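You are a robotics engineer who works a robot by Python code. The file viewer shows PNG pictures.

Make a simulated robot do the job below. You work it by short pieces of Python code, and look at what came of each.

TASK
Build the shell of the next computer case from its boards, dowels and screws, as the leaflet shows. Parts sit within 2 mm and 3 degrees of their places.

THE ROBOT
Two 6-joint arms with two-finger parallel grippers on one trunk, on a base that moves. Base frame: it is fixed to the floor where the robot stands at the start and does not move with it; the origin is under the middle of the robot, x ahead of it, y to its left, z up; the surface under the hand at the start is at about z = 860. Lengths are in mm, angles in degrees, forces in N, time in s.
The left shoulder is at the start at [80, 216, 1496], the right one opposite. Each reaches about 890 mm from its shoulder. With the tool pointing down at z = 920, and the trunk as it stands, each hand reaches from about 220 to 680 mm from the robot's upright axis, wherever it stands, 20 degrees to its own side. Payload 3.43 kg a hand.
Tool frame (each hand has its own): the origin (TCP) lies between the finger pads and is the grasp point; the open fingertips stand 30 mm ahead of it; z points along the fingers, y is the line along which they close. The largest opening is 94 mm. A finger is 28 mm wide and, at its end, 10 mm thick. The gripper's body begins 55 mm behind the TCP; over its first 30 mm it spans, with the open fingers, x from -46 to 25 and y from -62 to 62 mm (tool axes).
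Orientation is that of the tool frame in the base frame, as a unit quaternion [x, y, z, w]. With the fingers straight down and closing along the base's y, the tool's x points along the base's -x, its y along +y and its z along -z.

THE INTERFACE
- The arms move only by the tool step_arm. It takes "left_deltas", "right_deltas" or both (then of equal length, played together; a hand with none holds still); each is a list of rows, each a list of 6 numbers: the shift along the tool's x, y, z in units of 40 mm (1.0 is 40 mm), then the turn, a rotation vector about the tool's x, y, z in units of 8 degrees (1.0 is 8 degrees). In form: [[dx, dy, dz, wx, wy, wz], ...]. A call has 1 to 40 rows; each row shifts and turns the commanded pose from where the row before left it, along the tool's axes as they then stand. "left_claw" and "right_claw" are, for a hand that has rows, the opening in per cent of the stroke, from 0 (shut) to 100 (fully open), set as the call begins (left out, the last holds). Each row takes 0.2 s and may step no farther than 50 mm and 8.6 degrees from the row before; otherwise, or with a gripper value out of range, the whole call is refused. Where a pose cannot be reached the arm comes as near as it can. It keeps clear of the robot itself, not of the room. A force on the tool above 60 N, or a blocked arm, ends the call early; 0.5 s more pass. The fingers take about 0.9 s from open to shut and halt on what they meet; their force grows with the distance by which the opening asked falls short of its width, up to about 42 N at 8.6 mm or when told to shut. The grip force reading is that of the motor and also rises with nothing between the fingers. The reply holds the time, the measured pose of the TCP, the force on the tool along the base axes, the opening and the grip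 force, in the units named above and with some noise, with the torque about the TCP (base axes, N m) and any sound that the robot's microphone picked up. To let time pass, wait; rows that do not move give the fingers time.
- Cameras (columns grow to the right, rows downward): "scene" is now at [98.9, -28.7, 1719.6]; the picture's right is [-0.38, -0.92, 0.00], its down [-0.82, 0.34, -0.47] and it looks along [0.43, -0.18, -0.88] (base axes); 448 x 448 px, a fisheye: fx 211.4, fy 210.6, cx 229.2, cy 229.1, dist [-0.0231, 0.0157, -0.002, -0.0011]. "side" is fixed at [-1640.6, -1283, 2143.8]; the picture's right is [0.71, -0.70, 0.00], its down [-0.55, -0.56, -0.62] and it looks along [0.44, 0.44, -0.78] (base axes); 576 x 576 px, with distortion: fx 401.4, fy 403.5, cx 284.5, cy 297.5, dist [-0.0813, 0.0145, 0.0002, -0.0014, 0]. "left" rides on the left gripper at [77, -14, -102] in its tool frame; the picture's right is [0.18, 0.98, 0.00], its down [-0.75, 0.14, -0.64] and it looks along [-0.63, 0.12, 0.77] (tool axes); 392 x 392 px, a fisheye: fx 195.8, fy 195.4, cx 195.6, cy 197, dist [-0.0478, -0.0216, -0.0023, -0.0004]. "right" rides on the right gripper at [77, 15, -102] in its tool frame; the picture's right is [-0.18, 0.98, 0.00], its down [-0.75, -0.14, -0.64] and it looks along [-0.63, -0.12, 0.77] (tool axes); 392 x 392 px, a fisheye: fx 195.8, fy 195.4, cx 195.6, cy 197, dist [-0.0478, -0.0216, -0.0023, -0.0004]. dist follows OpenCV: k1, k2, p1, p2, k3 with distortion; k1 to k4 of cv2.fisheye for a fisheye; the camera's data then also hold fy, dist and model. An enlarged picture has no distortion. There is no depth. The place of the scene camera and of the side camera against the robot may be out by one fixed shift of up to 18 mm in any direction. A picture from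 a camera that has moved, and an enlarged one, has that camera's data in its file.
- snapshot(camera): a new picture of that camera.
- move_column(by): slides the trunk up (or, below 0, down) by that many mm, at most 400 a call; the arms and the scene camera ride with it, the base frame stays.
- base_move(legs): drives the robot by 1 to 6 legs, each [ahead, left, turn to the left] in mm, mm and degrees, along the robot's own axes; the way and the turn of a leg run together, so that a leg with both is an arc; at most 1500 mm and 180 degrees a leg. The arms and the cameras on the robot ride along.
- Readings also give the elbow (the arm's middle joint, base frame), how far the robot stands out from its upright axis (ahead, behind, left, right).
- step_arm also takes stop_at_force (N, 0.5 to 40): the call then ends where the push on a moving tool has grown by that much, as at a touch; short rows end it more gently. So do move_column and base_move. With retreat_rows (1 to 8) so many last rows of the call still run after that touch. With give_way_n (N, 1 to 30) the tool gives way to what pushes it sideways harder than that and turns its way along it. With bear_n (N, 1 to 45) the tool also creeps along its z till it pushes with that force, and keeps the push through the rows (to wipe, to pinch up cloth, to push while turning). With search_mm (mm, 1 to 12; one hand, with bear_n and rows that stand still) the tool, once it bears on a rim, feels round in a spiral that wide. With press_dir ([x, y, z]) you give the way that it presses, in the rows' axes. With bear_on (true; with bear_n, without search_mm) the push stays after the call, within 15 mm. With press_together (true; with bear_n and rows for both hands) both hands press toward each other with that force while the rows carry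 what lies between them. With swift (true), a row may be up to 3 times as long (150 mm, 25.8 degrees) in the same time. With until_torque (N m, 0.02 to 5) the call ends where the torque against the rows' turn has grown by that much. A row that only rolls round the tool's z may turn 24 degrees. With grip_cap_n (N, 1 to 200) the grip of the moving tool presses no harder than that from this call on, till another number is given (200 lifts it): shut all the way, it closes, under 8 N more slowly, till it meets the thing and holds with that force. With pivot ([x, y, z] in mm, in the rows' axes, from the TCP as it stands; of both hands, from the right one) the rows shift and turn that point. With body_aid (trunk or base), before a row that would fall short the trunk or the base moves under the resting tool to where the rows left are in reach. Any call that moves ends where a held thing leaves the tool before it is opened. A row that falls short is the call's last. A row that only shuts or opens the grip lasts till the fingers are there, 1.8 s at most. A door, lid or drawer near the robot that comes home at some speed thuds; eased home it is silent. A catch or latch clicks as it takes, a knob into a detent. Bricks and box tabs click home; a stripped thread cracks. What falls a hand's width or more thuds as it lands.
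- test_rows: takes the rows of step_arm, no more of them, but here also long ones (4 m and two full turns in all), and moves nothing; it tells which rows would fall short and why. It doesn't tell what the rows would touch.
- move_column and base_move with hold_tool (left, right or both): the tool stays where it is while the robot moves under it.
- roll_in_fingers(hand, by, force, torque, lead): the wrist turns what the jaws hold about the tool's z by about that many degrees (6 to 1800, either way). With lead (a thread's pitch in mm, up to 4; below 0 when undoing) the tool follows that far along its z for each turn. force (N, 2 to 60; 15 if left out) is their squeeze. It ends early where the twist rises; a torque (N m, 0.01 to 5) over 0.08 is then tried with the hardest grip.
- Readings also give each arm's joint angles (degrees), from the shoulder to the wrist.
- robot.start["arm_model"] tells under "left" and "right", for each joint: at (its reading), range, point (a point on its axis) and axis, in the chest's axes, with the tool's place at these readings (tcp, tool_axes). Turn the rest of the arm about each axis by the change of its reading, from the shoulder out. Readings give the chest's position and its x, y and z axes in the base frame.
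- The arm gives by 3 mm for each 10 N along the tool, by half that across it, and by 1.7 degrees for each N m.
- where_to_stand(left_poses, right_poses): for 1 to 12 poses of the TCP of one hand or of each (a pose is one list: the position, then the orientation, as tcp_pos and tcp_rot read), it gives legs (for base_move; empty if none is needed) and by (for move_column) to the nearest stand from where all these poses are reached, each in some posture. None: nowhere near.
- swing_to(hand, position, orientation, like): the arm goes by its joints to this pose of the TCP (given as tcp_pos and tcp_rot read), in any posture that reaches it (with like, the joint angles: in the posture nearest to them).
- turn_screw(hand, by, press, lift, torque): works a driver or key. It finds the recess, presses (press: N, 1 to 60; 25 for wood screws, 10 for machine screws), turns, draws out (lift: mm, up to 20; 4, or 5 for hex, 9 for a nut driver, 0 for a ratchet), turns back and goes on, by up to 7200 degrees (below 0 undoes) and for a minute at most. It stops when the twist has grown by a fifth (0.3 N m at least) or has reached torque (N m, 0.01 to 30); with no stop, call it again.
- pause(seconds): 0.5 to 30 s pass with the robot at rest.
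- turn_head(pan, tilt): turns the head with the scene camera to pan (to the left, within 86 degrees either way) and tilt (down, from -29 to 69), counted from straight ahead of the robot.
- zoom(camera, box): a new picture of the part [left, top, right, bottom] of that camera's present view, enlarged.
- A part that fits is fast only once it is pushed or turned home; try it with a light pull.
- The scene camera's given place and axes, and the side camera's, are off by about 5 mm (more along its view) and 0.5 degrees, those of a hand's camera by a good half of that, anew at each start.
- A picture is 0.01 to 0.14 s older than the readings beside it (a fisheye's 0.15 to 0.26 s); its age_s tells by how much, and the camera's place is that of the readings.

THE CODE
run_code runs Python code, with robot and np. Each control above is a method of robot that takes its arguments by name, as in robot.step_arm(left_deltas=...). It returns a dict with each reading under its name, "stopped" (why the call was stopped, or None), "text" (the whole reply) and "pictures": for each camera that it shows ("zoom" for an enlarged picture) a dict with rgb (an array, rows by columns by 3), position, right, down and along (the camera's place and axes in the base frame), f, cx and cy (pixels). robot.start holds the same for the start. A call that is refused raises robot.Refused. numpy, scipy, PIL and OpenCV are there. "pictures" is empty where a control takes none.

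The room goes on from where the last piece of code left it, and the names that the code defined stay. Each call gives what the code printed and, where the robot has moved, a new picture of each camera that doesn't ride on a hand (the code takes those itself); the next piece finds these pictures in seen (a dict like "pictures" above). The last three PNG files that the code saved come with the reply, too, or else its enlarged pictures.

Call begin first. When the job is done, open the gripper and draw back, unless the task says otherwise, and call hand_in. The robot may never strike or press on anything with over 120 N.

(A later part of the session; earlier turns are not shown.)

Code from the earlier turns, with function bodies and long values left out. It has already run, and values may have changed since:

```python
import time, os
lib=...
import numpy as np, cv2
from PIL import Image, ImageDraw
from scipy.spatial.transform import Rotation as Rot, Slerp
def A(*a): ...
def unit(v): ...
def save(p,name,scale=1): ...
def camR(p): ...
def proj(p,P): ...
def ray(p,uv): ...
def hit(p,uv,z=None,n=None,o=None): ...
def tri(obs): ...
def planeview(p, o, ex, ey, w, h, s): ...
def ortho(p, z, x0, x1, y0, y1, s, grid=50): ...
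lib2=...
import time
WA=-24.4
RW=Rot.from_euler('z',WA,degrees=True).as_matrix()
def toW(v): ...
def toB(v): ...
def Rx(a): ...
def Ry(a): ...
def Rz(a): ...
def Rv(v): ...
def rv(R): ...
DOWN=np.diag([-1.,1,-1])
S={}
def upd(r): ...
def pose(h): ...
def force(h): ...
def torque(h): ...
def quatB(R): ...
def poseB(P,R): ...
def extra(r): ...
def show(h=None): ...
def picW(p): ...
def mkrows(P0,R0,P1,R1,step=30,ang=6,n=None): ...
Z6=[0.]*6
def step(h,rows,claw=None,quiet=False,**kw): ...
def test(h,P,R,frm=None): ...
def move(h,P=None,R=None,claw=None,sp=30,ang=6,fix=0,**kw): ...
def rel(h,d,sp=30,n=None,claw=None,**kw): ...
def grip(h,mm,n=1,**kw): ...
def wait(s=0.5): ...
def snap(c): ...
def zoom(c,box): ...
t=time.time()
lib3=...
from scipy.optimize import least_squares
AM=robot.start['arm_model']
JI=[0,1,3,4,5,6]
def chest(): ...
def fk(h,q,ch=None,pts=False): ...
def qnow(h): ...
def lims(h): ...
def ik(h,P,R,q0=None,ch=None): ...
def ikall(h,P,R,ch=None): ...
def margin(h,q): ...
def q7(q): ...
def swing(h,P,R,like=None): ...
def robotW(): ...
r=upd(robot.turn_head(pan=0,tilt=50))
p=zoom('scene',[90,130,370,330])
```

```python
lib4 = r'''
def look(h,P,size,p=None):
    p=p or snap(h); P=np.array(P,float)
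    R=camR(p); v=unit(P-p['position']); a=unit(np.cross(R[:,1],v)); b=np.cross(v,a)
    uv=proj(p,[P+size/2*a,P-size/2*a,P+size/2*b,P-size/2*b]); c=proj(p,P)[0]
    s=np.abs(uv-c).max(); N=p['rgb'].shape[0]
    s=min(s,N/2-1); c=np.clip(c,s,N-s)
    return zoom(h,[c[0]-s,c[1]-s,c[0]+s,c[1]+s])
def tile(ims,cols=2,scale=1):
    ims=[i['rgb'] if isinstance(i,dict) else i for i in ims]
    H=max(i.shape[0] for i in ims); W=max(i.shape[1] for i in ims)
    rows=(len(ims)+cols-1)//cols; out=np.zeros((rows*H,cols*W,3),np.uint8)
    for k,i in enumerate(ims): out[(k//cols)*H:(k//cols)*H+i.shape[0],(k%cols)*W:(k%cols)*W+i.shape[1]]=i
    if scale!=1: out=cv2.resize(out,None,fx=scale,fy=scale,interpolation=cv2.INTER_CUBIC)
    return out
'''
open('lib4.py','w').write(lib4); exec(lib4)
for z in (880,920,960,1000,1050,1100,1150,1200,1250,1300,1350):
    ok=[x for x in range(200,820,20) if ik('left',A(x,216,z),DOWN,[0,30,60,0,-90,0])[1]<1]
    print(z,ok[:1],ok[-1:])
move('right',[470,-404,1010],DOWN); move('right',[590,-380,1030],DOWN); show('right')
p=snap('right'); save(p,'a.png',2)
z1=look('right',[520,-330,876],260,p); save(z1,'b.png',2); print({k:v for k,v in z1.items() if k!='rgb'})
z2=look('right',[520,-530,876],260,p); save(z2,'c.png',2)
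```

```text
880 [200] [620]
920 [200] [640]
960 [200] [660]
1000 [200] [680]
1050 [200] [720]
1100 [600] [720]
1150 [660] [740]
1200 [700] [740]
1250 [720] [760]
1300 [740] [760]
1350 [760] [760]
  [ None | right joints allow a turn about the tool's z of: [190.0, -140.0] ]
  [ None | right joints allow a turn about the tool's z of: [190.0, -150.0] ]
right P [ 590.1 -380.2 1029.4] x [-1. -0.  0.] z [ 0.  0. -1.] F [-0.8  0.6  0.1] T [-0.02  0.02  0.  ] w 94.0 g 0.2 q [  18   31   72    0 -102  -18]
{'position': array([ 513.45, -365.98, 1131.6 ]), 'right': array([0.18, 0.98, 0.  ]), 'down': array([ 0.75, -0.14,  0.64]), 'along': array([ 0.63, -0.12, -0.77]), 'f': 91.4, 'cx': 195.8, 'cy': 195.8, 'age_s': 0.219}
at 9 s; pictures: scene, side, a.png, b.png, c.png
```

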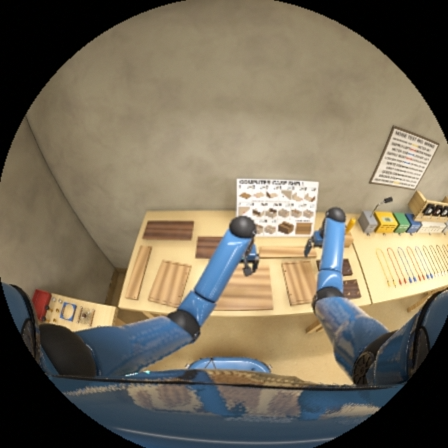

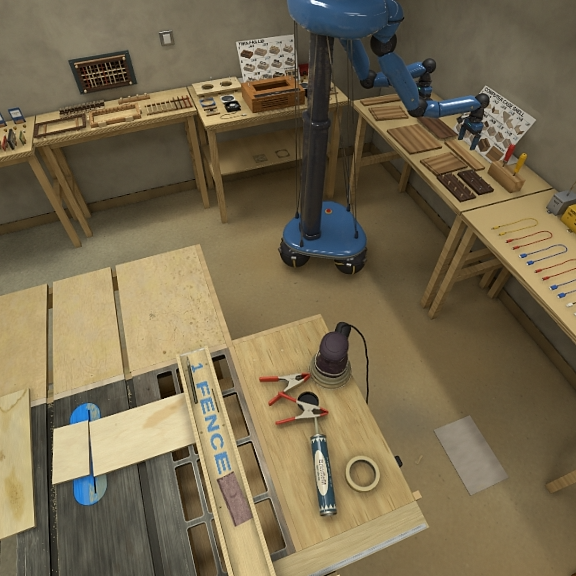

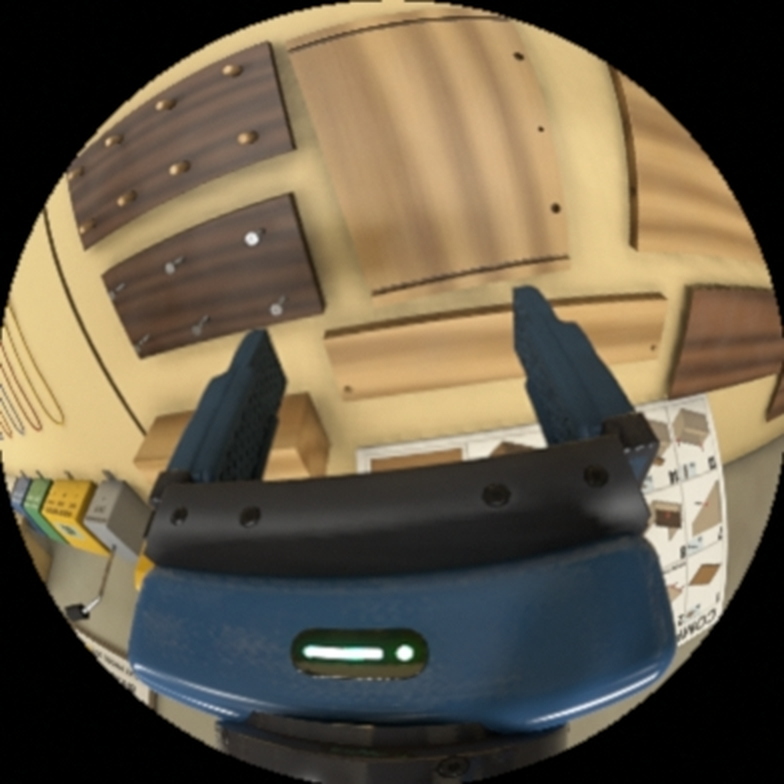

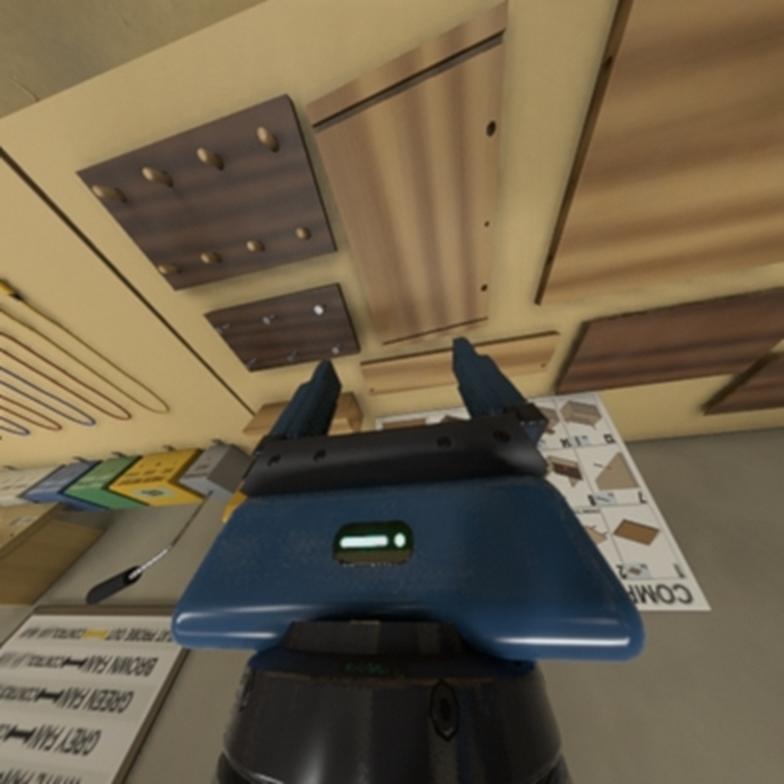

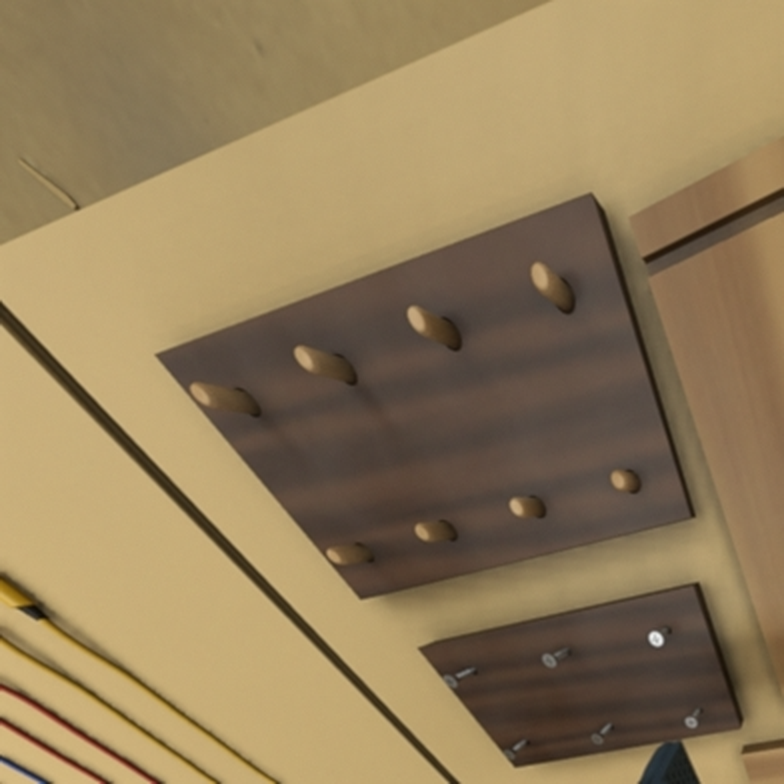

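```python
lib5 = r'''
def ori(z,x):
    z=unit(z); x=np.array(x,float); x=unit(x-z*(x@z)); return np.array([x,np.cross(z,x),z]).T
def extra(r):
    keys=('t:','left_','right_','trunk travel','robot x','stands out','chest ','head pan','left joints allow','right joints allow')
    return ' | '.join(l for l in r['text'].split('\n') if l.strip() and not l.startswith(keys))
CAMP={'left':A(77,-14,-102),'right':A(77,15,-102)}
'''
open('lib5.py','w').write(lib5); exec(lib5)
R=ori([1,0,-0.9],[-1,0,-1]); P=A(700,-260,1090)
print(ikall('right',P,R))
move('left',[450,60,1040],DOWN); move('left',[450,260,1040],DOWN)
move('right',P,R); show()
p=snap('right'); save(p,'a.png',2)
```

```text
[array([  5.56,  19.29,  88.55,   4.7 , -60.04,  -6.02])]
  [ None | left hand out of reach, approached as far as the arm can: row 3 (row 3: joint 5 at its end (1 is at the shoulder); short by 20.0 mm and 0.0 degrees) ]
  off target left [  -1.8 -134.7   -1.4] [-0.  -0.5  0. ]
  off target right [ 1.4 -2.1  0.4] [-0.2 -0.  -0.4]
left P [ 448.3  125.6 1038.4] x [-1.    -0.    -0.008] z [ 0.008 -0.    -1.   ] F [-0.3 -0.1  0.1] T [ 0.03  0.01 -0.01] w 94.0 g 0.1 q [ -14    6  109    0 -115   14]
right P [ 701.4 -262.1 1090.4] x [-0.669  0.001 -0.744] z [ 0.744 -0.007 -0.669] F [-0.2 -0.7  0.1] T [-0.02 -0.02 -0.01] w 94.0 g 0.1 q [  6  20  88   4 -60  -6]
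at 14 s; pictures: scene, side, a.png
```

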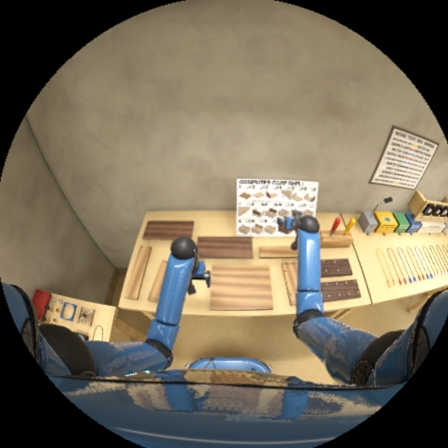

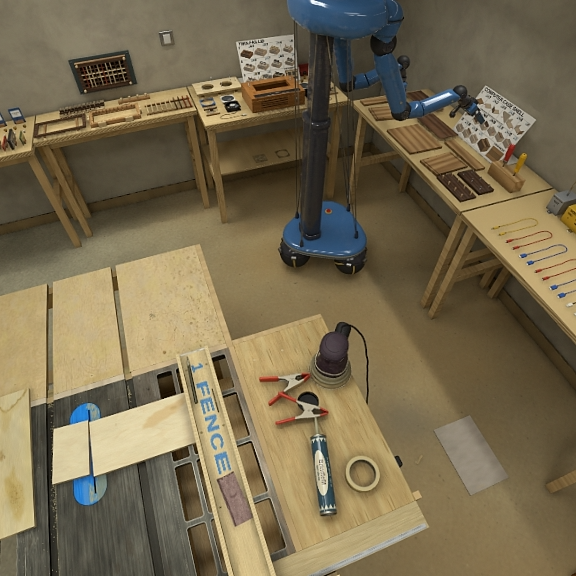

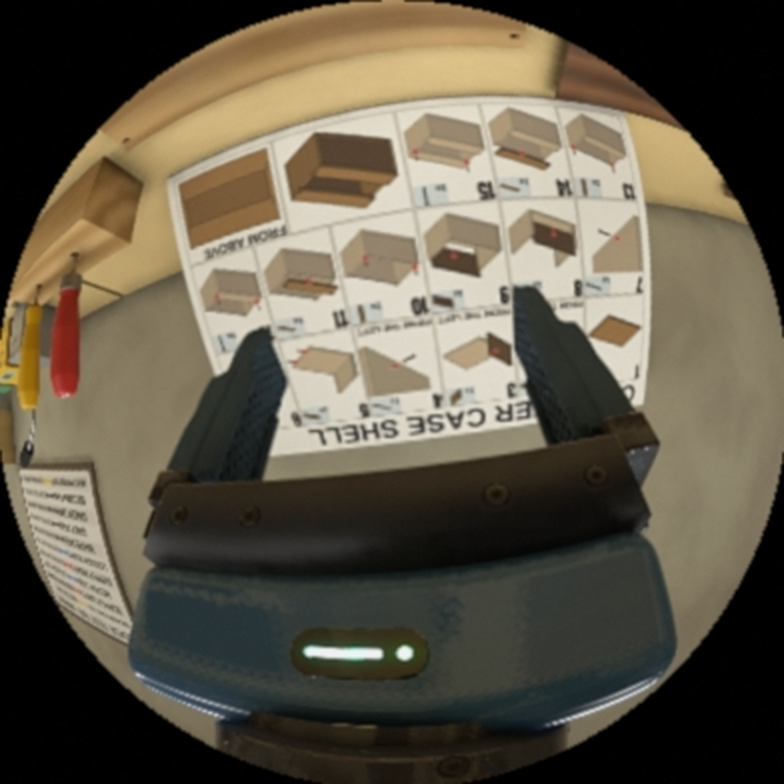

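```python
ps=snap('scene')
BR,e1=tri([(p,(168/2,179/2)),(ps,(314.5,236))]); BL,e2=tri([(p,(623/2,112/2)),(ps,(237.5,235))])
print(BR,e1,BL,e2)
TLr=ray(ps,(236.5,178)); 
# top edge seen by the hand camera
for uv in ((280/2,455/2),(520/2,432/2),(640/2,412/2)):
    d=ray(p,uv); 
    n=unit(np.cross(ray(ps,(236.5,178)),ray(ps,(318,181.5)))); t=((ps['position']-p['position'])@n)/(d@n); print(p['position']+t*d)
```

```text
[ 847.14 -499.26  813.92] [3.65 3.65] [794.23 -40.48 879.96] [4.49 4.49]
[ 950.02 -417.72 1131.46]
[ 942.89 -174.73 1137.49]
[ 941.68  -37.76 1138.84]
at 14 s; pictures: none, as the robot has not moved
```

```python
LO=A(943,-35,1137); Lex=A(0,-1,0); Ley=unit(A(797,0,868)-A(943,0,1137)); Ln=np.cross(Lex,Ley)
def LP(u,v): return LO+u*Lex+v*Ley
def leaf_mosaic(h,cells,size=150,s=3):
    p=snap(h); out=[]
    for (u,v) in cells:
        z=look(h,LP(u,v),size*1.1,p); out.append(planeview(z,LP(u-size/2,v-size/2),Lex,Ley,size,size,s))
    return out
move('right',[720,-250,1150],ori([1,0,-0.6],[-1,0,-1])); show('right')
ims=leaf_mosaic('right',[(70,105),(210,105),(350,105),(70,245),(210,245),(350,245)],size=140,s=3)
save(tile(ims,3),'a.png')
```

```text
right P [ 718.8 -248.  1150.4] x [-0.513  0.003 -0.859] z [ 0.859  0.004 -0.513] F [-0.1 -0.   0.4] T [0.   0.02 0.  ] w 94.0 g 0.0 q [  4  20  93   5 -54  -5]
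at 15 s; pictures: scene, side, a.png
```

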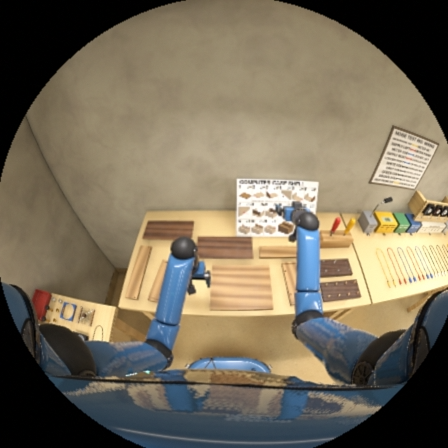

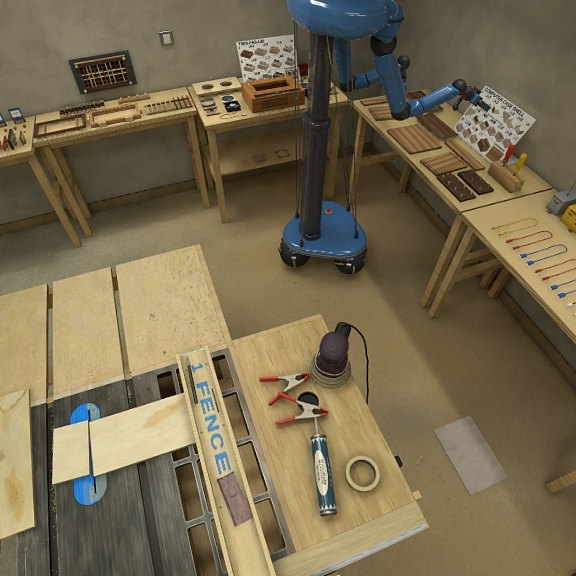

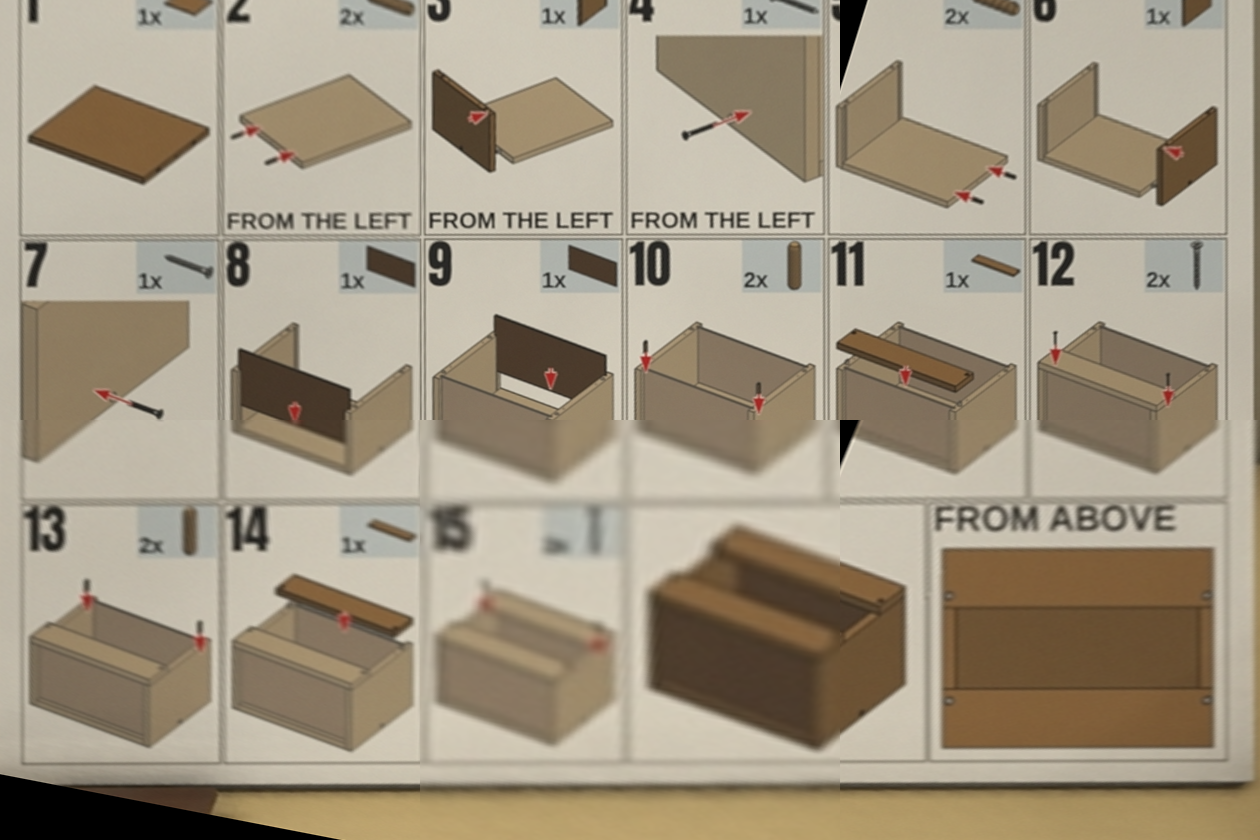

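```python
lib6 = r'''
def pathok(h,way,verbose=True):
    P0,R0=pose(h); q=qnow(h); worst=999
    for P1,R1 in way:
        P1=np.array(P1,float); w=rv(R0.T@R1); n=max(1,int(max(np.linalg.norm(P1-P0)/40,np.linalg.norm(w)/10)))
        for i in range(1,n+1):
            q,e=ik(h,P0+(P1-P0)*i/n,R0@Rv(w*i/n),q); worst=min(worst,margin(h,q))
            if e>1.5:
                if verbose: print('  path fails near',(P0+(P1-P0)*i/n).round(0),q.round(0),round(e,1))
                return False
        P0,R0=P1,R1
    if verbose: print('  path ok, margin %.0f, end'%worst,q.round(0))
    return True
'''
open('lib6.py','w').write(lib6); exec(lib6)
C=LP(210,165); Nout=-Ln if Ln[0]>0 else Ln
def calpose(yaw,pitch,roll,dist=150,C=C):
    z=Rz(yaw)@Ry(pitch)@A(1,0,0); R=ori(z,[-0.3,0,-1])@Rz(roll)
    return C-z*dist-R[:,0]*55,R
views=[(0,30,0),(25,20,0),(-20,45,0),(0,55,40),(20,35,80),(-15,25,110),(10,40,150),(0,20,60),(0,35,-40),(25,45,-80),(-15,30,-100),(0,30,-20)]
way=[calpose(*v) for v in views]
for (P,R) in way: print(P.round(0), round((P+30*R[:,2]-LO)@Nout), (P+R@CAMP['right']).round(0))
pathok('right',way)
```

```text
[ 762. -245. 1115.] 119 [ 635. -230. 1099.]
[ 756. -303. 1095.] 117 [ 636. -332. 1059.]
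[ 803. -216. 1137.] 95 [ 685. -167. 1154.]
[ 813. -280. 1139.] 89 [ 714. -219. 1194.]
[ 770. -338. 1081.] 97 [ 670. -291. 1148.]
[ 713. -259. 1042.] 127 [ 656. -172. 1117.]
[ 724. -295. 1051.] 122 [ 691. -279. 1174.]
[ 733. -293. 1069.] 123 [ 628. -218. 1080.]
[ 766. -210. 1113.] 114 [ 643. -248. 1115.]
[ 757. -237. 1110.] 124 [ 696. -341. 1155.]
[ 746. -158. 1055.] 105 [ 643. -212. 1110.]
[ 760. -226. 1112.] 119 [ 633. -238. 1096.]
  path ok, margin 34, end [  1.  24.  78.   2. -42. -22.]
at 15 s; pictures: none, as the robot has not moved
```

```python
CAL={'left':[],'right':[]}
t=time.time()
for P,R in way:
    move('right',P,R); wait(0.6); p=snap('right')
    for (u,v) in ((160,150),(260,190)):
        z=look('right',LP(u,v),130,p); CAL['right'].append((z,pose('right')))
print(time.time()-t,[round(z['f']) for z,_ in CAL['right']])
save(tile([planeview(z,LP(60,50),Lex,Ley,300,240,0.7) for z,_ in CAL['right']],6),'a.png')
```

```text
off target right [ 0.3 -1.7 -2.2] [ 0.  -0.4 -0. ]
  off target right [-1.7 -2.4 -1.4] [ 0.3 -0.1 -0.1]
  off target right [1.2 1.6 2.3] [-0.4 -0.1 -0.1]
87.638174533844 [387, 184, 429, 179, 325, 352, 164, 465, 91, 531, 91, 627, 176, 540, 91, 510, 524, 169, 601, 91, 552, 91, 452, 177]
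at 50 s; pictures: scene, side, a.png
```

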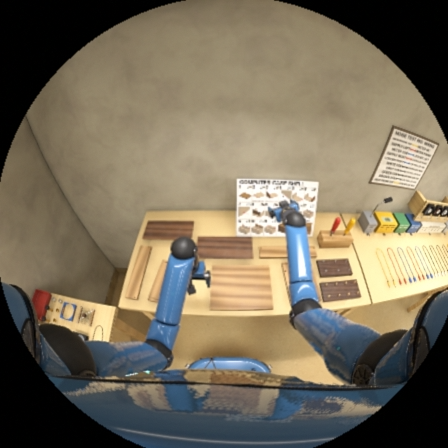

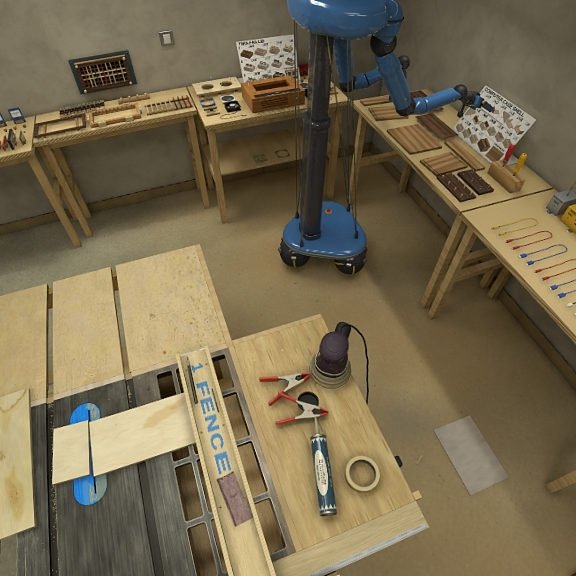

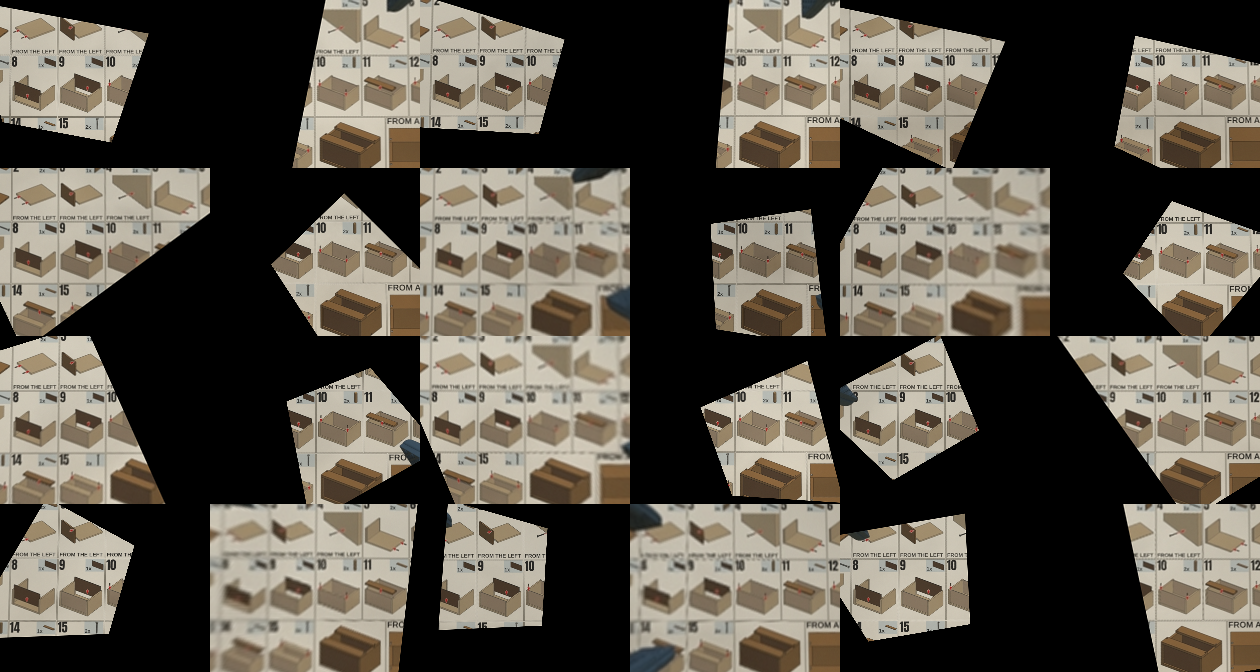

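```python
lib7 = r'''
COR={'left':np.zeros(6),'right':np.zeros(6)}
def corr(p,c):
    q=dict(p); R=camR(p); q['position']=np.array(p['position'])+R@c[:3]; R2=R@Rv(c[3:])
    q['right'],q['down'],q['along']=R2[:,0],R2[:,1],R2[:,2]; return q
def rays(p,uv):
    v=np.c_[(uv[:,0]-p['cx'])/p['f'],(uv[:,1]-p['cy'])/p['f'],np.ones(len(uv))]; return v@camR(p).T
def matchviews(V,o,ex,ey,w,h,s=2.5,fmin=150):
    ims=[];ms=[];idx=[]
    for i,z in enumerate(V):
        if z['f']<fmin: continue
        im=planeview(z,o,ex,ey,w,h,s); g=cv2.cvtColor(im,cv2.COLOR_RGB2GRAY).astype(np.float32)
        m=cv2.erode((g>8).astype(np.uint8),np.ones((41,41),np.uint8))
        g=cv2.GaussianBlur(g,(0,0),1.5); ims.append(g); ms.append(m); idx.append(i)
    M=[]; T=16; Sr=30
    for a in range(len(ims)):
        c=cv2.goodFeaturesToTrack(ims[a],60,0.05,25,mask=ms[a],blockSize=9)
        if c is None: continue
        c=c.reshape(-1,2).astype(int)
        for b in range(a+1,len(ims)):
            pa=[];pb=[]
            for x,y in c:
                if x<T+Sr or y<T+Sr or x>=w*s-T-Sr-1 or y>=h*s-T-Sr-1 or not ms[b][y,x]: continue
                r=cv2.matchTemplate(ims[b][y-T-Sr:y+T+Sr+1,x-T-Sr:x+T+Sr+1],ims[a][y-T:y+T+1,x-T:x+T+1],cv2.TM_CCOEFF_NORMED)
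                _,mx,_,(u,v)=cv2.minMaxLoc(r)
                if mx<0.93 or u in (0,2*Sr) or v in (0,2*Sr): continue
                du=0.5*(r[v,u-1]-r[v,u+1])/(r[v,u-1]-2*r[v,u]+r[v,u+1]); dv=0.5*(r[v-1,u]-r[v+1,u])/(r[v-1,u]-2*r[v,u]+r[v+1,u])
                pa.append((x,y)); pb.append((x+u-Sr+du,y+v-Sr+dv))
            if len(pa)>=4:
                f=lambda q,z: proj(z,o+np.array(q)[:,:1]/s*ex+np.array(q)[:,1:]/s*ey)
                M.append((idx[a],idx[b],f(pa,V[idx[a]]),f(pb,V[idx[b]])))
    return M
def handeye(V,M,o,ex,ey,extra_pp=False):
    n0=np.cross(ex,ey)
    def res(x):
        n=unit(n0+x[7]*ex+x[8]*ey); oo=o+x[6]*n0; W=[corr(z,x[:6]) for z in V]; out=[]
        def H(z,uv):
            if extra_pp: uv=uv+x[9]
            d=rays(z,uv); return z['position']+d*(((oo-z['position'])@n)/(d@n))[:,None]
        for a,b,ua,ub in M:
            e=H(W[a],ua)-H(W[b],ub); out+= [e@ex,e@ey]
        return np.concatenate(out)
    x0=np.zeros(10 if extra_pp else 9)
    s=least_squares(res,x0,loss='soft_l1',f_scale=0.2)
    print('n',len(s.fun),'median before %.2f after %.3f'%(np.median(np.abs(res(x0))),np.median(np.abs(s.fun))),np.array2string(s.x,precision=3))
    return s.x
'''
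open('lib7.py','w').write(lib7); exec(lib7)
V=[z for z,_ in CAL['right']]
M=matchviews(V,LP(20,20),Lex,Ley,380,280)
x=handeye(V,M,LP(210,165),Lex,Ley); x2=handeye(V,M,LP(210,165),Lex,Ley,True)
for z,(P,R) in CAL['right'][::4]: print(R.T@(z['position']-P), R.T@z['along'])
```

```text
n 7646 median before 0.92 after 0.539 [ -1.152 -10.012  16.264   0.333  -0.456   0.59    1.676   0.001   0.029]
n 7646 median before 0.92 after 0.527 [ -1.515 -11.587  17.813   0.337  -0.385   0.43    1.745   0.003   0.028   0.733]
[  79.2    15.5  -100.82] [-0.63 -0.12  0.77]
[  78.3    13.85 -103.47] [-0.63 -0.12  0.77]
[  77.75   15.13 -102.02] [-0.63 -0.12  0.77]
[  76.88   14.35 -102.91] [-0.63 -0.12  0.77]
[  77.31   14.61 -100.9 ] [-0.63 -0.12  0.77]
[  76.86   14.66 -102.2 ] [-0.63 -0.12  0.77]
at 50 s; pictures: none, as the robot has not moved
```

```python
for i in range(0,24,2):
    z,(P,R)=CAL['right'][i]; z2=CAL['right'][i+1][0]
    print(R.T@(z['position']-P), z2['position']-z['position'], rv(camR(z2)@camR(z).T))
Rm=Rot.from_matrix([R.T@camR(z) for z,(P,R) in CAL['right']]).mean().as_matrix(); tm=np.mean([R.T@(z['position']-P) for z,(P,R) in CAL['right']],0)
V2=[]
for z,(P,R) in CAL['right']:
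    q=dict(z); q['position']=P+R@tm; RR=R@Rm; q['right'],q['down'],q['along']=RR.T; V2.append(q)
x=handeye(V2,M,LP(210,165),Lex,Ley)
r=move('right',*way[0])
for i in range(12):
    print(S['t'],pose('right')[0],S['chest position'],S['chest axes'][2],S['robot x, y, heading']); wait(0.5)
```

```text
[  79.2    15.5  -100.82] [0. 0. 0.] [ 0. -0.  0.]
[  76.4    15.21 -100.84] [0. 0. 0.] [0. 0. 0.]
[  78.3    13.85 -103.47] [0. 0. 0.] [-0.  0. -0.]
[  77.66   16.97 -102.41] [0. 0. 0.] [ 0.  0. -0.]
[  77.75   15.13 -102.02] [0. 0. 0.] [-0. -0.  0.]
[  77.95   16.49 -102.48] [0. 0. 0.] [-0. -0. -0.]
[  76.88   14.35 -102.91] [0. 0. 0.] [-0. -0.  0.]
[  77.22   15.51 -103.62] [0. 0. 0.] [ 0.  0. -0.]
[  77.31   14.61 -100.9 ] [0. 0. 0.] [-0.  0. -0.]
[  77.25   13.66 -102.71] [0. 0. 0.] [-0.  0. -0.]
[  76.86   14.66 -102.2 ] [0. 0. 0.] [-0. -0.  0.]
[  77.89   13.91 -102.17] [0. 0. 0.] [-0.  0. -0.]
n 7646 median before 1.11 after 0.632 [-0.938  1.302 -0.988  0.336  0.844 -1.134  2.335 -0.004  0.021]
51.2 [ 762.38 -245.92 1114.7 ] [1.7, -0.3, 1494.5] [0.0001, -0.0003, 1.0] [-2.6, 1.4, -24.1]
51.7 [ 762.63 -245.26 1114.4 ] [1.8, -0.1, 1494.5] [0.0002, -0.0001, 1.0] [-2.6, 1.4, -24.1]
52.2 [ 762.58 -245.39 1114.4 ] [1.8, -0.1, 1494.5] [0.0002, -0.0001, 1.0] [-2.6, 1.4, -24.1]
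52.7 [ 762.49 -245.43 1114.3 ] [1.8, -0.1, 1494.5] [0.0002, -0.0001, 1.0] [-2.6, 1.4, -24.1]
53.2 [ 762.58 -245.39 1114.4 ] [1.8, -0.1, 1494.5] [0.0002, -0.0001, 1.0] [-2.6, 1.4, -24.1]
53.7 [ 762.58 -245.39 1114.4 ] [1.8, -0.1, 1494.5] [0.0002, -0.0001, 1.0] [-2.6, 1.4, -24.1]
54.2 [ 762.58 -245.39 1114.4 ] [1.8, -0.1, 1494.5] [0.0002, -0.0001, 1.0] [-2.6, 1.4, -24.1]
54.7 [ 762.58 -245.39 1114.4 ] [1.8, -0.1, 1494.5] [0.0002, -0.0001, 1.0] [-2.6, 1.4, -24.1]
55.2 [ 762.58 -245.39 1114.4 ] [1.8, -0.1, 1494.5] [0.0002, -0.0001, 1.0] [-2.6, 1.4, -24.1]
55.8 [ 762.58 -245.39 1114.4 ] [1.8, -0.1, 1494.5] [0.0002, -0.0001, 1.0] [-2.6, 1.4, -24.1]
56.3 [ 762.58 -245.39 1114.4 ] [1.8, -0.1, 1494.5] [0.0002, -0.0001, 1.0] [-2.6, 1.4, -24.1]
56.8 [ 762.58 -245.39 1114.4 ] [1.8, -0.1, 1494.5] [0.0002, -0.0001, 1.0] [-2.6, 1.4, -24.1]
at 57 s; pictures: scene, side
```

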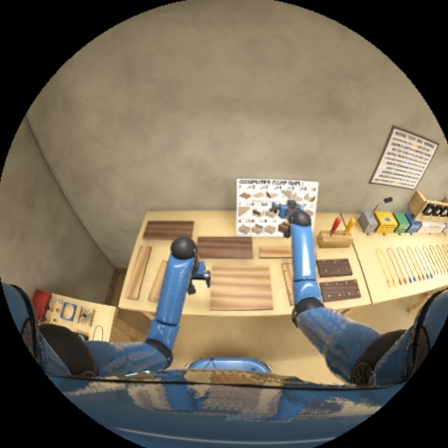

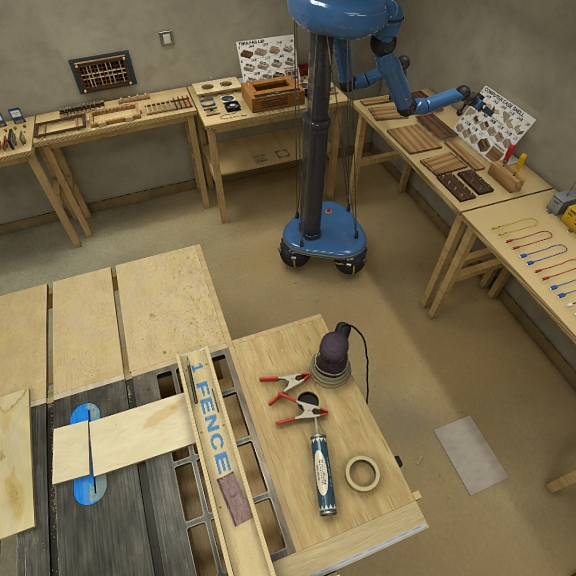

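```python
for i in range(0,24,2):
    z,(P,R)=CAL['right'][i]
    print(views[i//2], 'dpos W',z['position']-P-R@tm, 'drot W', rv(camR(z)@(R@Rm).T), 'tool', rv(R.T@camR(z)@Rm.T))
def fullBA(V,M,o,ex,ey,grp,sp=1.0,sr=0.3):
    n0=np.cross(ex,ey); G=max(grp)+1
    def res(x):
        n=unit(n0+x[7]*ex+x[8]*ey); oo=o+x[6]*n0; W=[corr(corr(z,x[:6]),x[9+6*g:15+6*g]) for z,g in zip(V,grp)]; out=[]
        def H(z,uv):
            d=rays(z,uv); return z['position']+d*(((oo-z['position'])@n)/(d@n))[:,None]
        for a,b,ua,ub in M:
            e=H(W[a],ua)-H(W[b],ub); out+= [e@ex/0.3,e@ey/0.3]
        pr=x[9:].reshape(-1,6)/np.r_[[sp]*3,[sr]*3]
        return np.concatenate(out+[pr.ravel(),x[:3]/3,x[3:6]/0.5])
    s=least_squares(res,np.zeros(9+6*G),loss='soft_l1',f_scale=1.5)
    print('median',np.median(np.abs(s.fun[:-6*G-6]))*0.3,np.array2string(s.x[:9],precision=3)); return s.x
grp=[i//2 for i in range(24)]
for VV in (V,V2):
    x=fullBA(VV,M,LP(210,165),Lex,Ley,grp)
    d=x[9:].reshape(-1,6)
    print(np.array([np.r_[camR(VV[2*g])@d[g,:3],camR(VV[2*g])@d[g,3:]] for g in range(12)]))
```

```text
(0, 30, 0) dpos W [ 0.37  0.51 -2.12] drot W [-0.02 -0.04 -0.13] tool [ 0.12 -0.04  0.05]
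(25, 20, 0) dpos W [1.49 0.79 0.65] drot W [-0.03 -0.01 -0.02] tool [ 0.03  0.   -0.02]
(-20, 45, 0) dpos W [-1.65 -0.69  0.46] drot W [0.15 0.04 0.11] tool [-0.18  0.07  0.01]
(0, 55, 40) dpos W [0.87 1.58 0.85] drot W [ 0.02 -0.    0.02] tool [-0.03  0.02 -0.01]
(20, 35, 80) dpos W [ 0.15  0.28 -0.01] drot W [-0.03 -0.12 -0.11] tool [-0.1  -0.14  0.01]
(-15, 25, 110) dpos W [ 0.39 -0.13  1.52] drot W [ 0.04  0.02 -0.05] tool [ 0.02 -0.04  0.05]
(10, 40, 150) dpos W [-1.14  0.07 -0.23] drot W [ 0.02  0.01 -0.01] tool [0.01 0.   0.02]
(0, 20, 60) dpos W [-1.12 -0.03  1.06] drot W [0.03 0.04 0.07] tool [-0.01  0.08  0.  ]
(0, 35, -40) dpos W [ 1.32 -0.12 -0.41] drot W [-0.2  -0.   -0.06] tool [ 0.12  0.1  -0.12]
(25, 45, -80) dpos W [0.59 0.15 1.32] drot W [0.12 0.09 0.03] tool [-0.07 -0.11  0.09]
(-15, 30, -100) dpos W [0.27 0.71 0.12] drot W [-0.09 -0.04  0.13] tool [ 0.08 -0.06 -0.14]
(0, 30, -20) dpos W [ 0.06 -1.13  0.03] drot W [ 0.04  0.1  -0.05] tool [-0.01  0.1   0.06]
median 0.005825857583552858 [  -9.131 -129.087  189.706    0.266   -0.119   -0.107   -0.795   -0.003    0.026]
[[-0.18 -2.16  1.66  0.    0.03 -0.02]
 [-2.16  1.31  1.43 -0.01 -0.03  0.02]
 [ 1.3  -0.51 -1.41 -0.03 -0.02 -0.04]
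 [ 0.07  0.41 -0.03  0.07  0.01 -0.02]
 [-1.15  0.32  1.   -0.01 -0.01  0.03]
 [ 0.23  0.84 -2.49  0.02  0.01  0.04]
 [ 1.06  0.65 -0.32  0.02 -0.    0.03]
 [ 0.6  -0.91 -0.18 -0.04  0.   -0.01]
 [-0.15  0.38  0.24  0.03  0.02 -0.01]
 [ 0.13  0.28  0.04 -0.03 -0.03  0.06]
 [ 0.67 -1.91  0.09  0.03 -0.   -0.07]
 [-0.92  1.79 -0.34 -0.01 -0.01  0.02]]
median 0.006020420812674843 [  -9.379 -129.373  189.947    0.274   -0.073   -0.15    -0.495   -0.003    0.026]
[[ 0.12 -2.19 -0.44  0.    0.04 -0.1 ]
 [-0.84  1.83  1.89 -0.03 -0.04  0.02]
 [-0.3  -0.43 -1.41  0.08 -0.01  0.03]
 [ 1.06  2.    0.83  0.08 -0.    0.  ]
 [-0.57 -0.25  1.36 -0.01 -0.04 -0.  ]
 [ 0.36  0.31 -1.21  0.04 -0.01  0.01]
 [-0.19  0.23 -0.74  0.03  0.02  0.03]
 [-0.63 -0.84  0.63 -0.05 -0.01 -0.01]
 [ 0.97 -0.36 -0.44 -0.13  0.01 -0.02]
 [ 0.12  0.58  1.    0.07 -0.    0.05]
 [ 0.79 -0.96 -0.04 -0.05 -0.01 -0.  ]
 [-1.21  0.56 -0.91  0.03  0.04 -0.01]]
at 57 s; pictures: none, as the robot has not moved
```

```python
lib8 = r'''
def fullBA(V,M,o,ex,ey,grp,sp=1.0,sr=0.1):
    n0=np.cross(ex,ey); G=max(grp)+1
    def res(x):
        n=unit(n0+x[7]*ex+x[8]*ey); oo=o+x[6]*n0; W=[corr(corr(z,x[:6]),x[9+6*g:15+6*g]) for z,g in zip(V,grp)]; out=[]
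        def H(z,uv):
            d=rays(z,uv); v=d*(((oo-z['position'])@n)/(d@n))[:,None]; return z['position']+v,np.linalg.norm(v,axis=1)
        for a,b,ua,ub in M:
            (ha,da),(hb,db)=H(W[a],ua),H(W[b],ub); e=(ha-hb)/((da+db)/500)[:,None]; out+= [e@ex/0.4,e@ey/0.4]
        pr=x[9:].reshape(-1,6)/np.r_[[sp]*3,[sr]*3]
        return np.concatenate(out+[pr.ravel(),x[:3]/3,x[3:6]/0.5])
    s=least_squares(res,np.zeros(9+6*G),loss='soft_l1',f_scale=2)
    cov=np.linalg.inv(s.jac.T@s.jac)
    print('median',np.median(np.abs(s.fun[:-6*G-6]))*0.4,np.array2string(s.x[:9],precision=3),'sd',np.sqrt(np.diag(cov))[:6]); return s.x
'''
open('lib8.py','w').write(lib8); exec(lib8)
for VV in (V,V2):
    x=fullBA(VV,M,LP(210,165),Lex,Ley,grp)
    d=x[9:].reshape(-1,6)
    D=np.array([np.r_[camR(VV[2*g])@d[g,:3],camR(VV[2*g])@d[g,3:]] for g in range(12)]); print(D, D.std(0))
```

```text
median 0.057439573887821574 [ 0.071  0.344  0.276  0.282 -0.077 -0.152  1.473 -0.003  0.026] sd [0.37 1.72 2.48 0.04 0.09 0.09]
[[ 0.41 -0.2   1.35 -0.    0.03 -0.03]
 [-1.03 -0.78  0.07 -0.    0.01  0.03]
 [ 0.54 -0.19 -0.39 -0.06 -0.06 -0.08]
 [-0.11 -0.14  0.03  0.05  0.03 -0.03]
 [-1.05  0.64  0.25  0.01 -0.04  0.07]
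 [-0.6   0.84 -0.19 -0.01 -0.05  0.03]
 [ 1.05 -0.12 -0.94  0.02  0.05  0.03]
 [ 0.66 -0.67 -0.43 -0.05  0.   -0.02]
 [-0.82  0.73  0.65  0.03  0.03 -0.02]
 [-0.05 -0.32 -0.57 -0.01 -0.01  0.09]
 [ 0.4  -1.12  0.29  0.05  0.03 -0.06]
 [ 0.51  1.52 -0.04 -0.01 -0.05  0.02]] [0.69 0.74 0.58 0.03 0.04 0.05]
median 0.058109426471325644 [-0.115  0.157  0.313  0.286 -0.026 -0.198  1.913 -0.003  0.026] sd [0.37 1.72 2.48 0.04 0.09 0.09]
[[ 0.68  0.13 -0.9  -0.01  0.01 -0.14]
 [ 0.33 -0.32  0.47 -0.03  0.01  0.02]
 [-1.16 -0.74 -0.24  0.06 -0.05  0.02]
 [ 0.82  1.36  0.78  0.06  0.02 -0.02]
 [-0.67  0.26  0.27  0.   -0.09  0.01]
 [-0.51  0.46  0.82  0.02 -0.08 -0.01]
 [-0.19 -0.49 -1.44  0.04  0.06  0.04]
 [-0.52 -0.7   0.15 -0.05  0.01 -0.  ]
 [ 0.32  0.48 -0.06 -0.16  0.02 -0.06]
 [ 0.22 -0.35  0.4   0.1   0.05  0.11]
 [ 0.45 -0.25  0.11 -0.05  0.01  0.04]
 [ 0.37  0.34 -0.4   0.02  0.02 -0.03]] [0.58 0.58 0.64 0.07 0.05 0.06]
at 57 s; pictures: none, as the robot has not moved
```

```python
cmd=pose('right'); LOG=[]
specs=[((0,30,0),150,LP(210,165)),((0,30,0),260,LP(210,165)),((0,30,0),150,LP(130,165)),((0,30,0),150,LP(290,130)),((25,20,0),130,LP(170,165)),((-20,45,0),220,LP(210,190)),((20,35,80),230,LP(230,165)),((0,30,140),150,LP(200,130)),((0,20,60),140,LP(250,150)),((25,45,-80),200,LP(170,165)),((-15,30,-30),130,LP(230,140)),((0,30,0),150,LP(210,165))]
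way2=[calpose(*v,dist=d,C=c) for v,d,c in specs]
print([round((P+30*R[:,2]-LO)@Nout) for P,R in way2]); ok=pathok('right',way2)
if ok:
  for (P,R),(v,d,c) in zip(way2,specs):
    rows=mkrows(cmd[0],cmd[1],P,R,40,8); step('right',rows+[Z6,Z6]); cmd=(P,R); p=snap('right')
    zs=[look('right',LP(u,v),95,p) for (u,v) in ((140,140),(210,190),(280,140))]
    LOG.append(dict(cmd=cmd,meas=pose('right'),fk=fk('right',qnow('right')),zs=zs))
    print(pose('right')[0]-P, rv(pose('right')[1]@R.T), p['position']-R@CAMP['right']-P, LOG[-1]['fk'][0]-P,[round(z['f']) for z in zs])
```

```text
[119, 228, 119, 119, 98, 160, 173, 121, 113, 169, 90, 119]
  path ok, margin 40, end [  4.  25.  78.   4. -43.  -5.]
[-1.2   0.4   0.69] [ 0.2   0.15 -0.  ] [-1.18 -0.1   1.47] [-0.19  0.97 -0.39] [589, 453, 717]
[-1.71 -0.77 -0.41] [ 0.2   0.41 -0.1 ] [-1.23 -0.84 -0.23] [ 0.52  0.01 -1.31] [836, 711, 962]
[-0.45  0.57 -1.01] [0.16 0.3  0.01] [-0.47  1.6  -0.13] [-1.51  0.89 -0.57] [710, 465, 636]
[ 0.74 -0.86 -1.28] [0.16 0.3  0.01] [-0.54 -2.38 -0.99] [-0.72 -1.49 -0.21] [228, 189, 534]
[-0.77  0.   -0.94] [ 0.08  0.25 -0.04] [-1.51 -0.99  0.17] [-1.65  0.49 -0.97] [667, 349, 502]
[-1.7   0.56 -0.62] [-0.09  0.07  0.01] [-2.15  0.01 -0.45] [-1.72 -0.18  0.55] [741, 740, 1032]
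[-1.31  0.28  0.23] [-0.01  0.11 -0.07] [-0.42  0.43 -1.2 ] [-1.11 -1.59  0.17] [392, 651, 954]
[-2.21 -0.04 -1.26] [ 0.06  0.03 -0.03] [-1.24 -0.5  -0.99] [-2.43 -1.21 -1.04] [410, 840, 773]
[-1.16 -0.24  0.21] [-0.16 -0.04 -0.07] [-0.25  1.1  -0.41] [-2.12 -0.77 -1.28] [91, 175, 718]
[-1.62  1.67  0.36] [-0.41 -0.09 -0.17] [-0.55  2.06  0.57] [-2.27  1.37 -1.08] [844, 463, 186]
[-0.77  1.12 -0.96] [-0.23  0.09 -0.16] [-0.86  0.66 -0.5 ] [-1.35  0.06 -0.36] [562, 292, 445]
[-0.71  0.29  0.29] [-0.01 -0.32 -0.17] [-1.24 -0.45 -0.93] [-2.24 -1.15 -0.31] [583, 445, 711]
at 82 s; pictures: scene, side, 176_zoom.png, 177_zoom.png, 178_zoom.png
```

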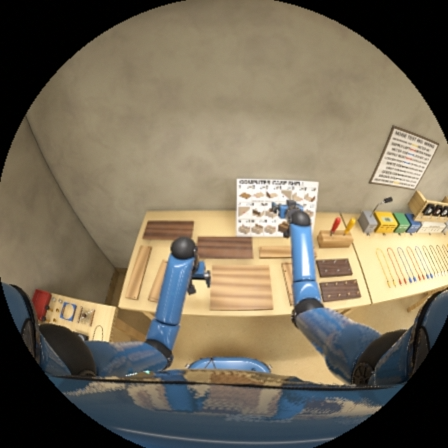

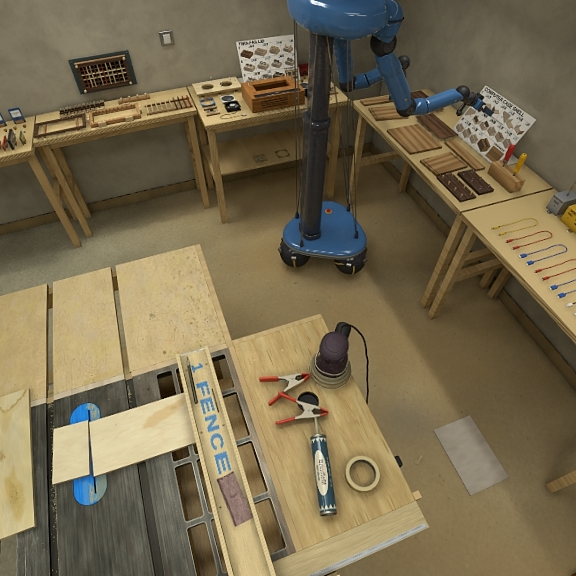

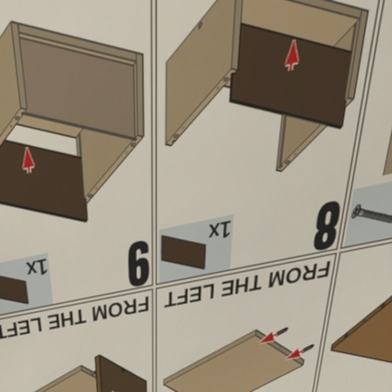

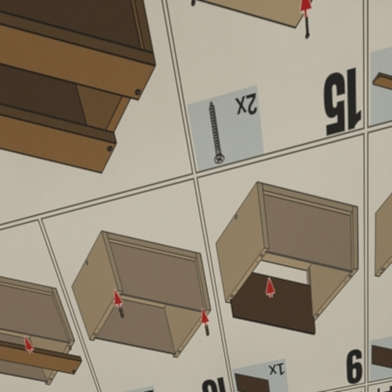

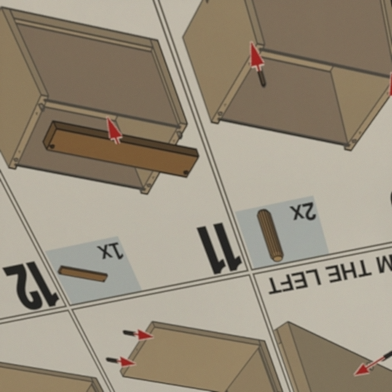

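```python
Vb=[z for l in LOG for z in l['zs']]; gb=[i for i,l in enumerate(LOG) for z in l['zs']]
keep=[i for i,z in enumerate(V) if z['f']>300]
VA=[V[i] for i in keep]+Vb; GA=[12+grp[i] for i in keep]+gb
t=time.time()
MA=matchviews(VA,LP(20,20),Lex,Ley,380,280,fmin=300)
x=fullBA(VA,MA,LP(210,165),Lex,Ley,GA,sp=0.8,sr=0.06); print(time.time()-t)
d=x[9:].reshape(-1,6); E=[]
for g,l in enumerate(LOG):
    z=l['zs'][0]; true=z['position']+camR(z)@d[g,:3]; R=l['meas'][1]; Rt=camR(z)@Rv(d[g,3:])@Rm.T
    tcp=true-Rt@CAMP['right']
    E.append(np.r_[l['cmd'][0]-tcp,l['meas'][0]-tcp,l['fk'][0]-tcp,z['position']-true])
E=np.array(E); print(E); print(E.mean(0)); print(E.std(0))
```

```text
median 0.028467642517255087 [-0.082 -1.099  1.859  0.24  -0.076 -0.135  1.15  -0.002  0.026] sd [0.23 0.71 0.94 0.03 0.05 0.06]
203.08685398101807
[[ 0.99 -0.06  0.01 -0.21  0.34  0.7   0.79  0.91 -0.38 -0.13 -0.35  0.71]
 [ 1.15  1.46  0.87 -0.56  0.69  0.46  1.66  1.47 -0.44 -0.01  0.3  -0.29]
 [-0.59 -1.03  1.71 -1.04 -0.47  0.69 -2.1  -0.14  1.13 -1.    0.16  0.87]
 [ 1.08  0.07  1.1   1.82 -0.79 -0.17  0.36 -1.42  0.9   0.62 -2.3  -0.49]
 [ 0.55  0.11  1.09 -0.21  0.11  0.14 -1.09  0.59  0.12 -0.8  -0.96  0.79]
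 [ 2.36 -0.27  1.15  0.66  0.28  0.54  0.64 -0.45  1.71  0.1  -0.51  0.66]
 [ 0.85  0.49  0.53 -0.46  0.77  0.76 -0.26 -1.1   0.7   0.32  1.16 -0.99]
 [ 1.36 -0.75  0.57 -0.86 -0.79 -0.68 -1.08 -1.96 -0.46  0.23 -1.25 -0.37]
 [ 0.8  -1.29  0.91 -0.37 -1.53  1.12 -1.32 -2.06 -0.37  0.3  -0.58  0.62]
 [ 0.01 -1.03 -0.36 -1.61  0.64 -0.   -2.26  0.33 -1.44  0.36  0.49  0.18]
 [ 0.85 -0.36 -0.28  0.08  0.76 -1.24 -0.5  -0.3  -0.64  0.    0.21 -0.93]
 [ 1.13 -0.55 -0.1   0.42 -0.26  0.19 -1.11 -1.7  -0.41 -0.19 -1.21 -0.55]]
[ 0.88 -0.27  0.6  -0.19 -0.02  0.21 -0.52 -0.49  0.03 -0.02 -0.4   0.02]
[0.69 0.73 0.63 0.85 0.71 0.64 1.15 1.12 0.86 0.45 0.9  0.67]
at 82 s; pictures: none, as the robot has not moved
```

```python
COR['right']=x[:6].copy(); LO2=LO+x[6]*np.cross(Lex,Ley); XR=x.copy()
move('right',[600,-400,1080],ori([1,0,-2],[-1,0,0]))
specs=[((-25,30,0),150,LP(110,165)),((-25,30,0),260,LP(110,165)),((-25,30,0),150,LP(60,150)),((-25,30,0),160,LP(170,130)),((0,20,0),130,LP(100,165)),((-45,45,0),220,LP(110,190)),((-5,35,80),230,LP(130,165)),((-25,30,120),150,LP(100,130)),((-30,20,60),150,LP(130,150)),((0,45,-80),200,LP(90,165)),((-35,30,-130),150,LP(110,140)),((-25,50,-40),170,LP(110,165))]
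way2=[calpose(*v,dist=d,C=c) for v,d,c in specs]
print([round((P+30*R[:,2]-LO)@Nout) for P,R in way2],[round((P+R@CAMP['left'])[2]) for P,R in way2]); ok=pathok('left',way2)
LOGL=[]
if ok:
  for (P,R) in way2:
    move('left',P,R,sp=40,ang=8); wait(); p=snap('left')
    zs=[look('left',LP(u,v),95,p) for (u,v) in ((55,140),(115,190),(175,130))]
    LOGL.append(dict(meas=pose('left'),zs=zs))
  print([[round(z['f']) for z in l['zs']] for l in LOGL])
save(snap('left'),'a.png')
```

```text
off target right [-2.4 -0.6  0.3] [ 0.1  0.1 -0. ]
[110, 212, 110, 119, 107, 134, 201, 130, 131, 160, 83, 96] [1101, 1156, 1114, 1136, 1051, 1185, 1168, 1145, 1068, 1213, 1162, 1198]
  path fails near [ 761. -135. 1088.] [-35.  55.  12. -87. -32. 101.] 4.3
at 84 s; pictures: scene, side, a.png
```

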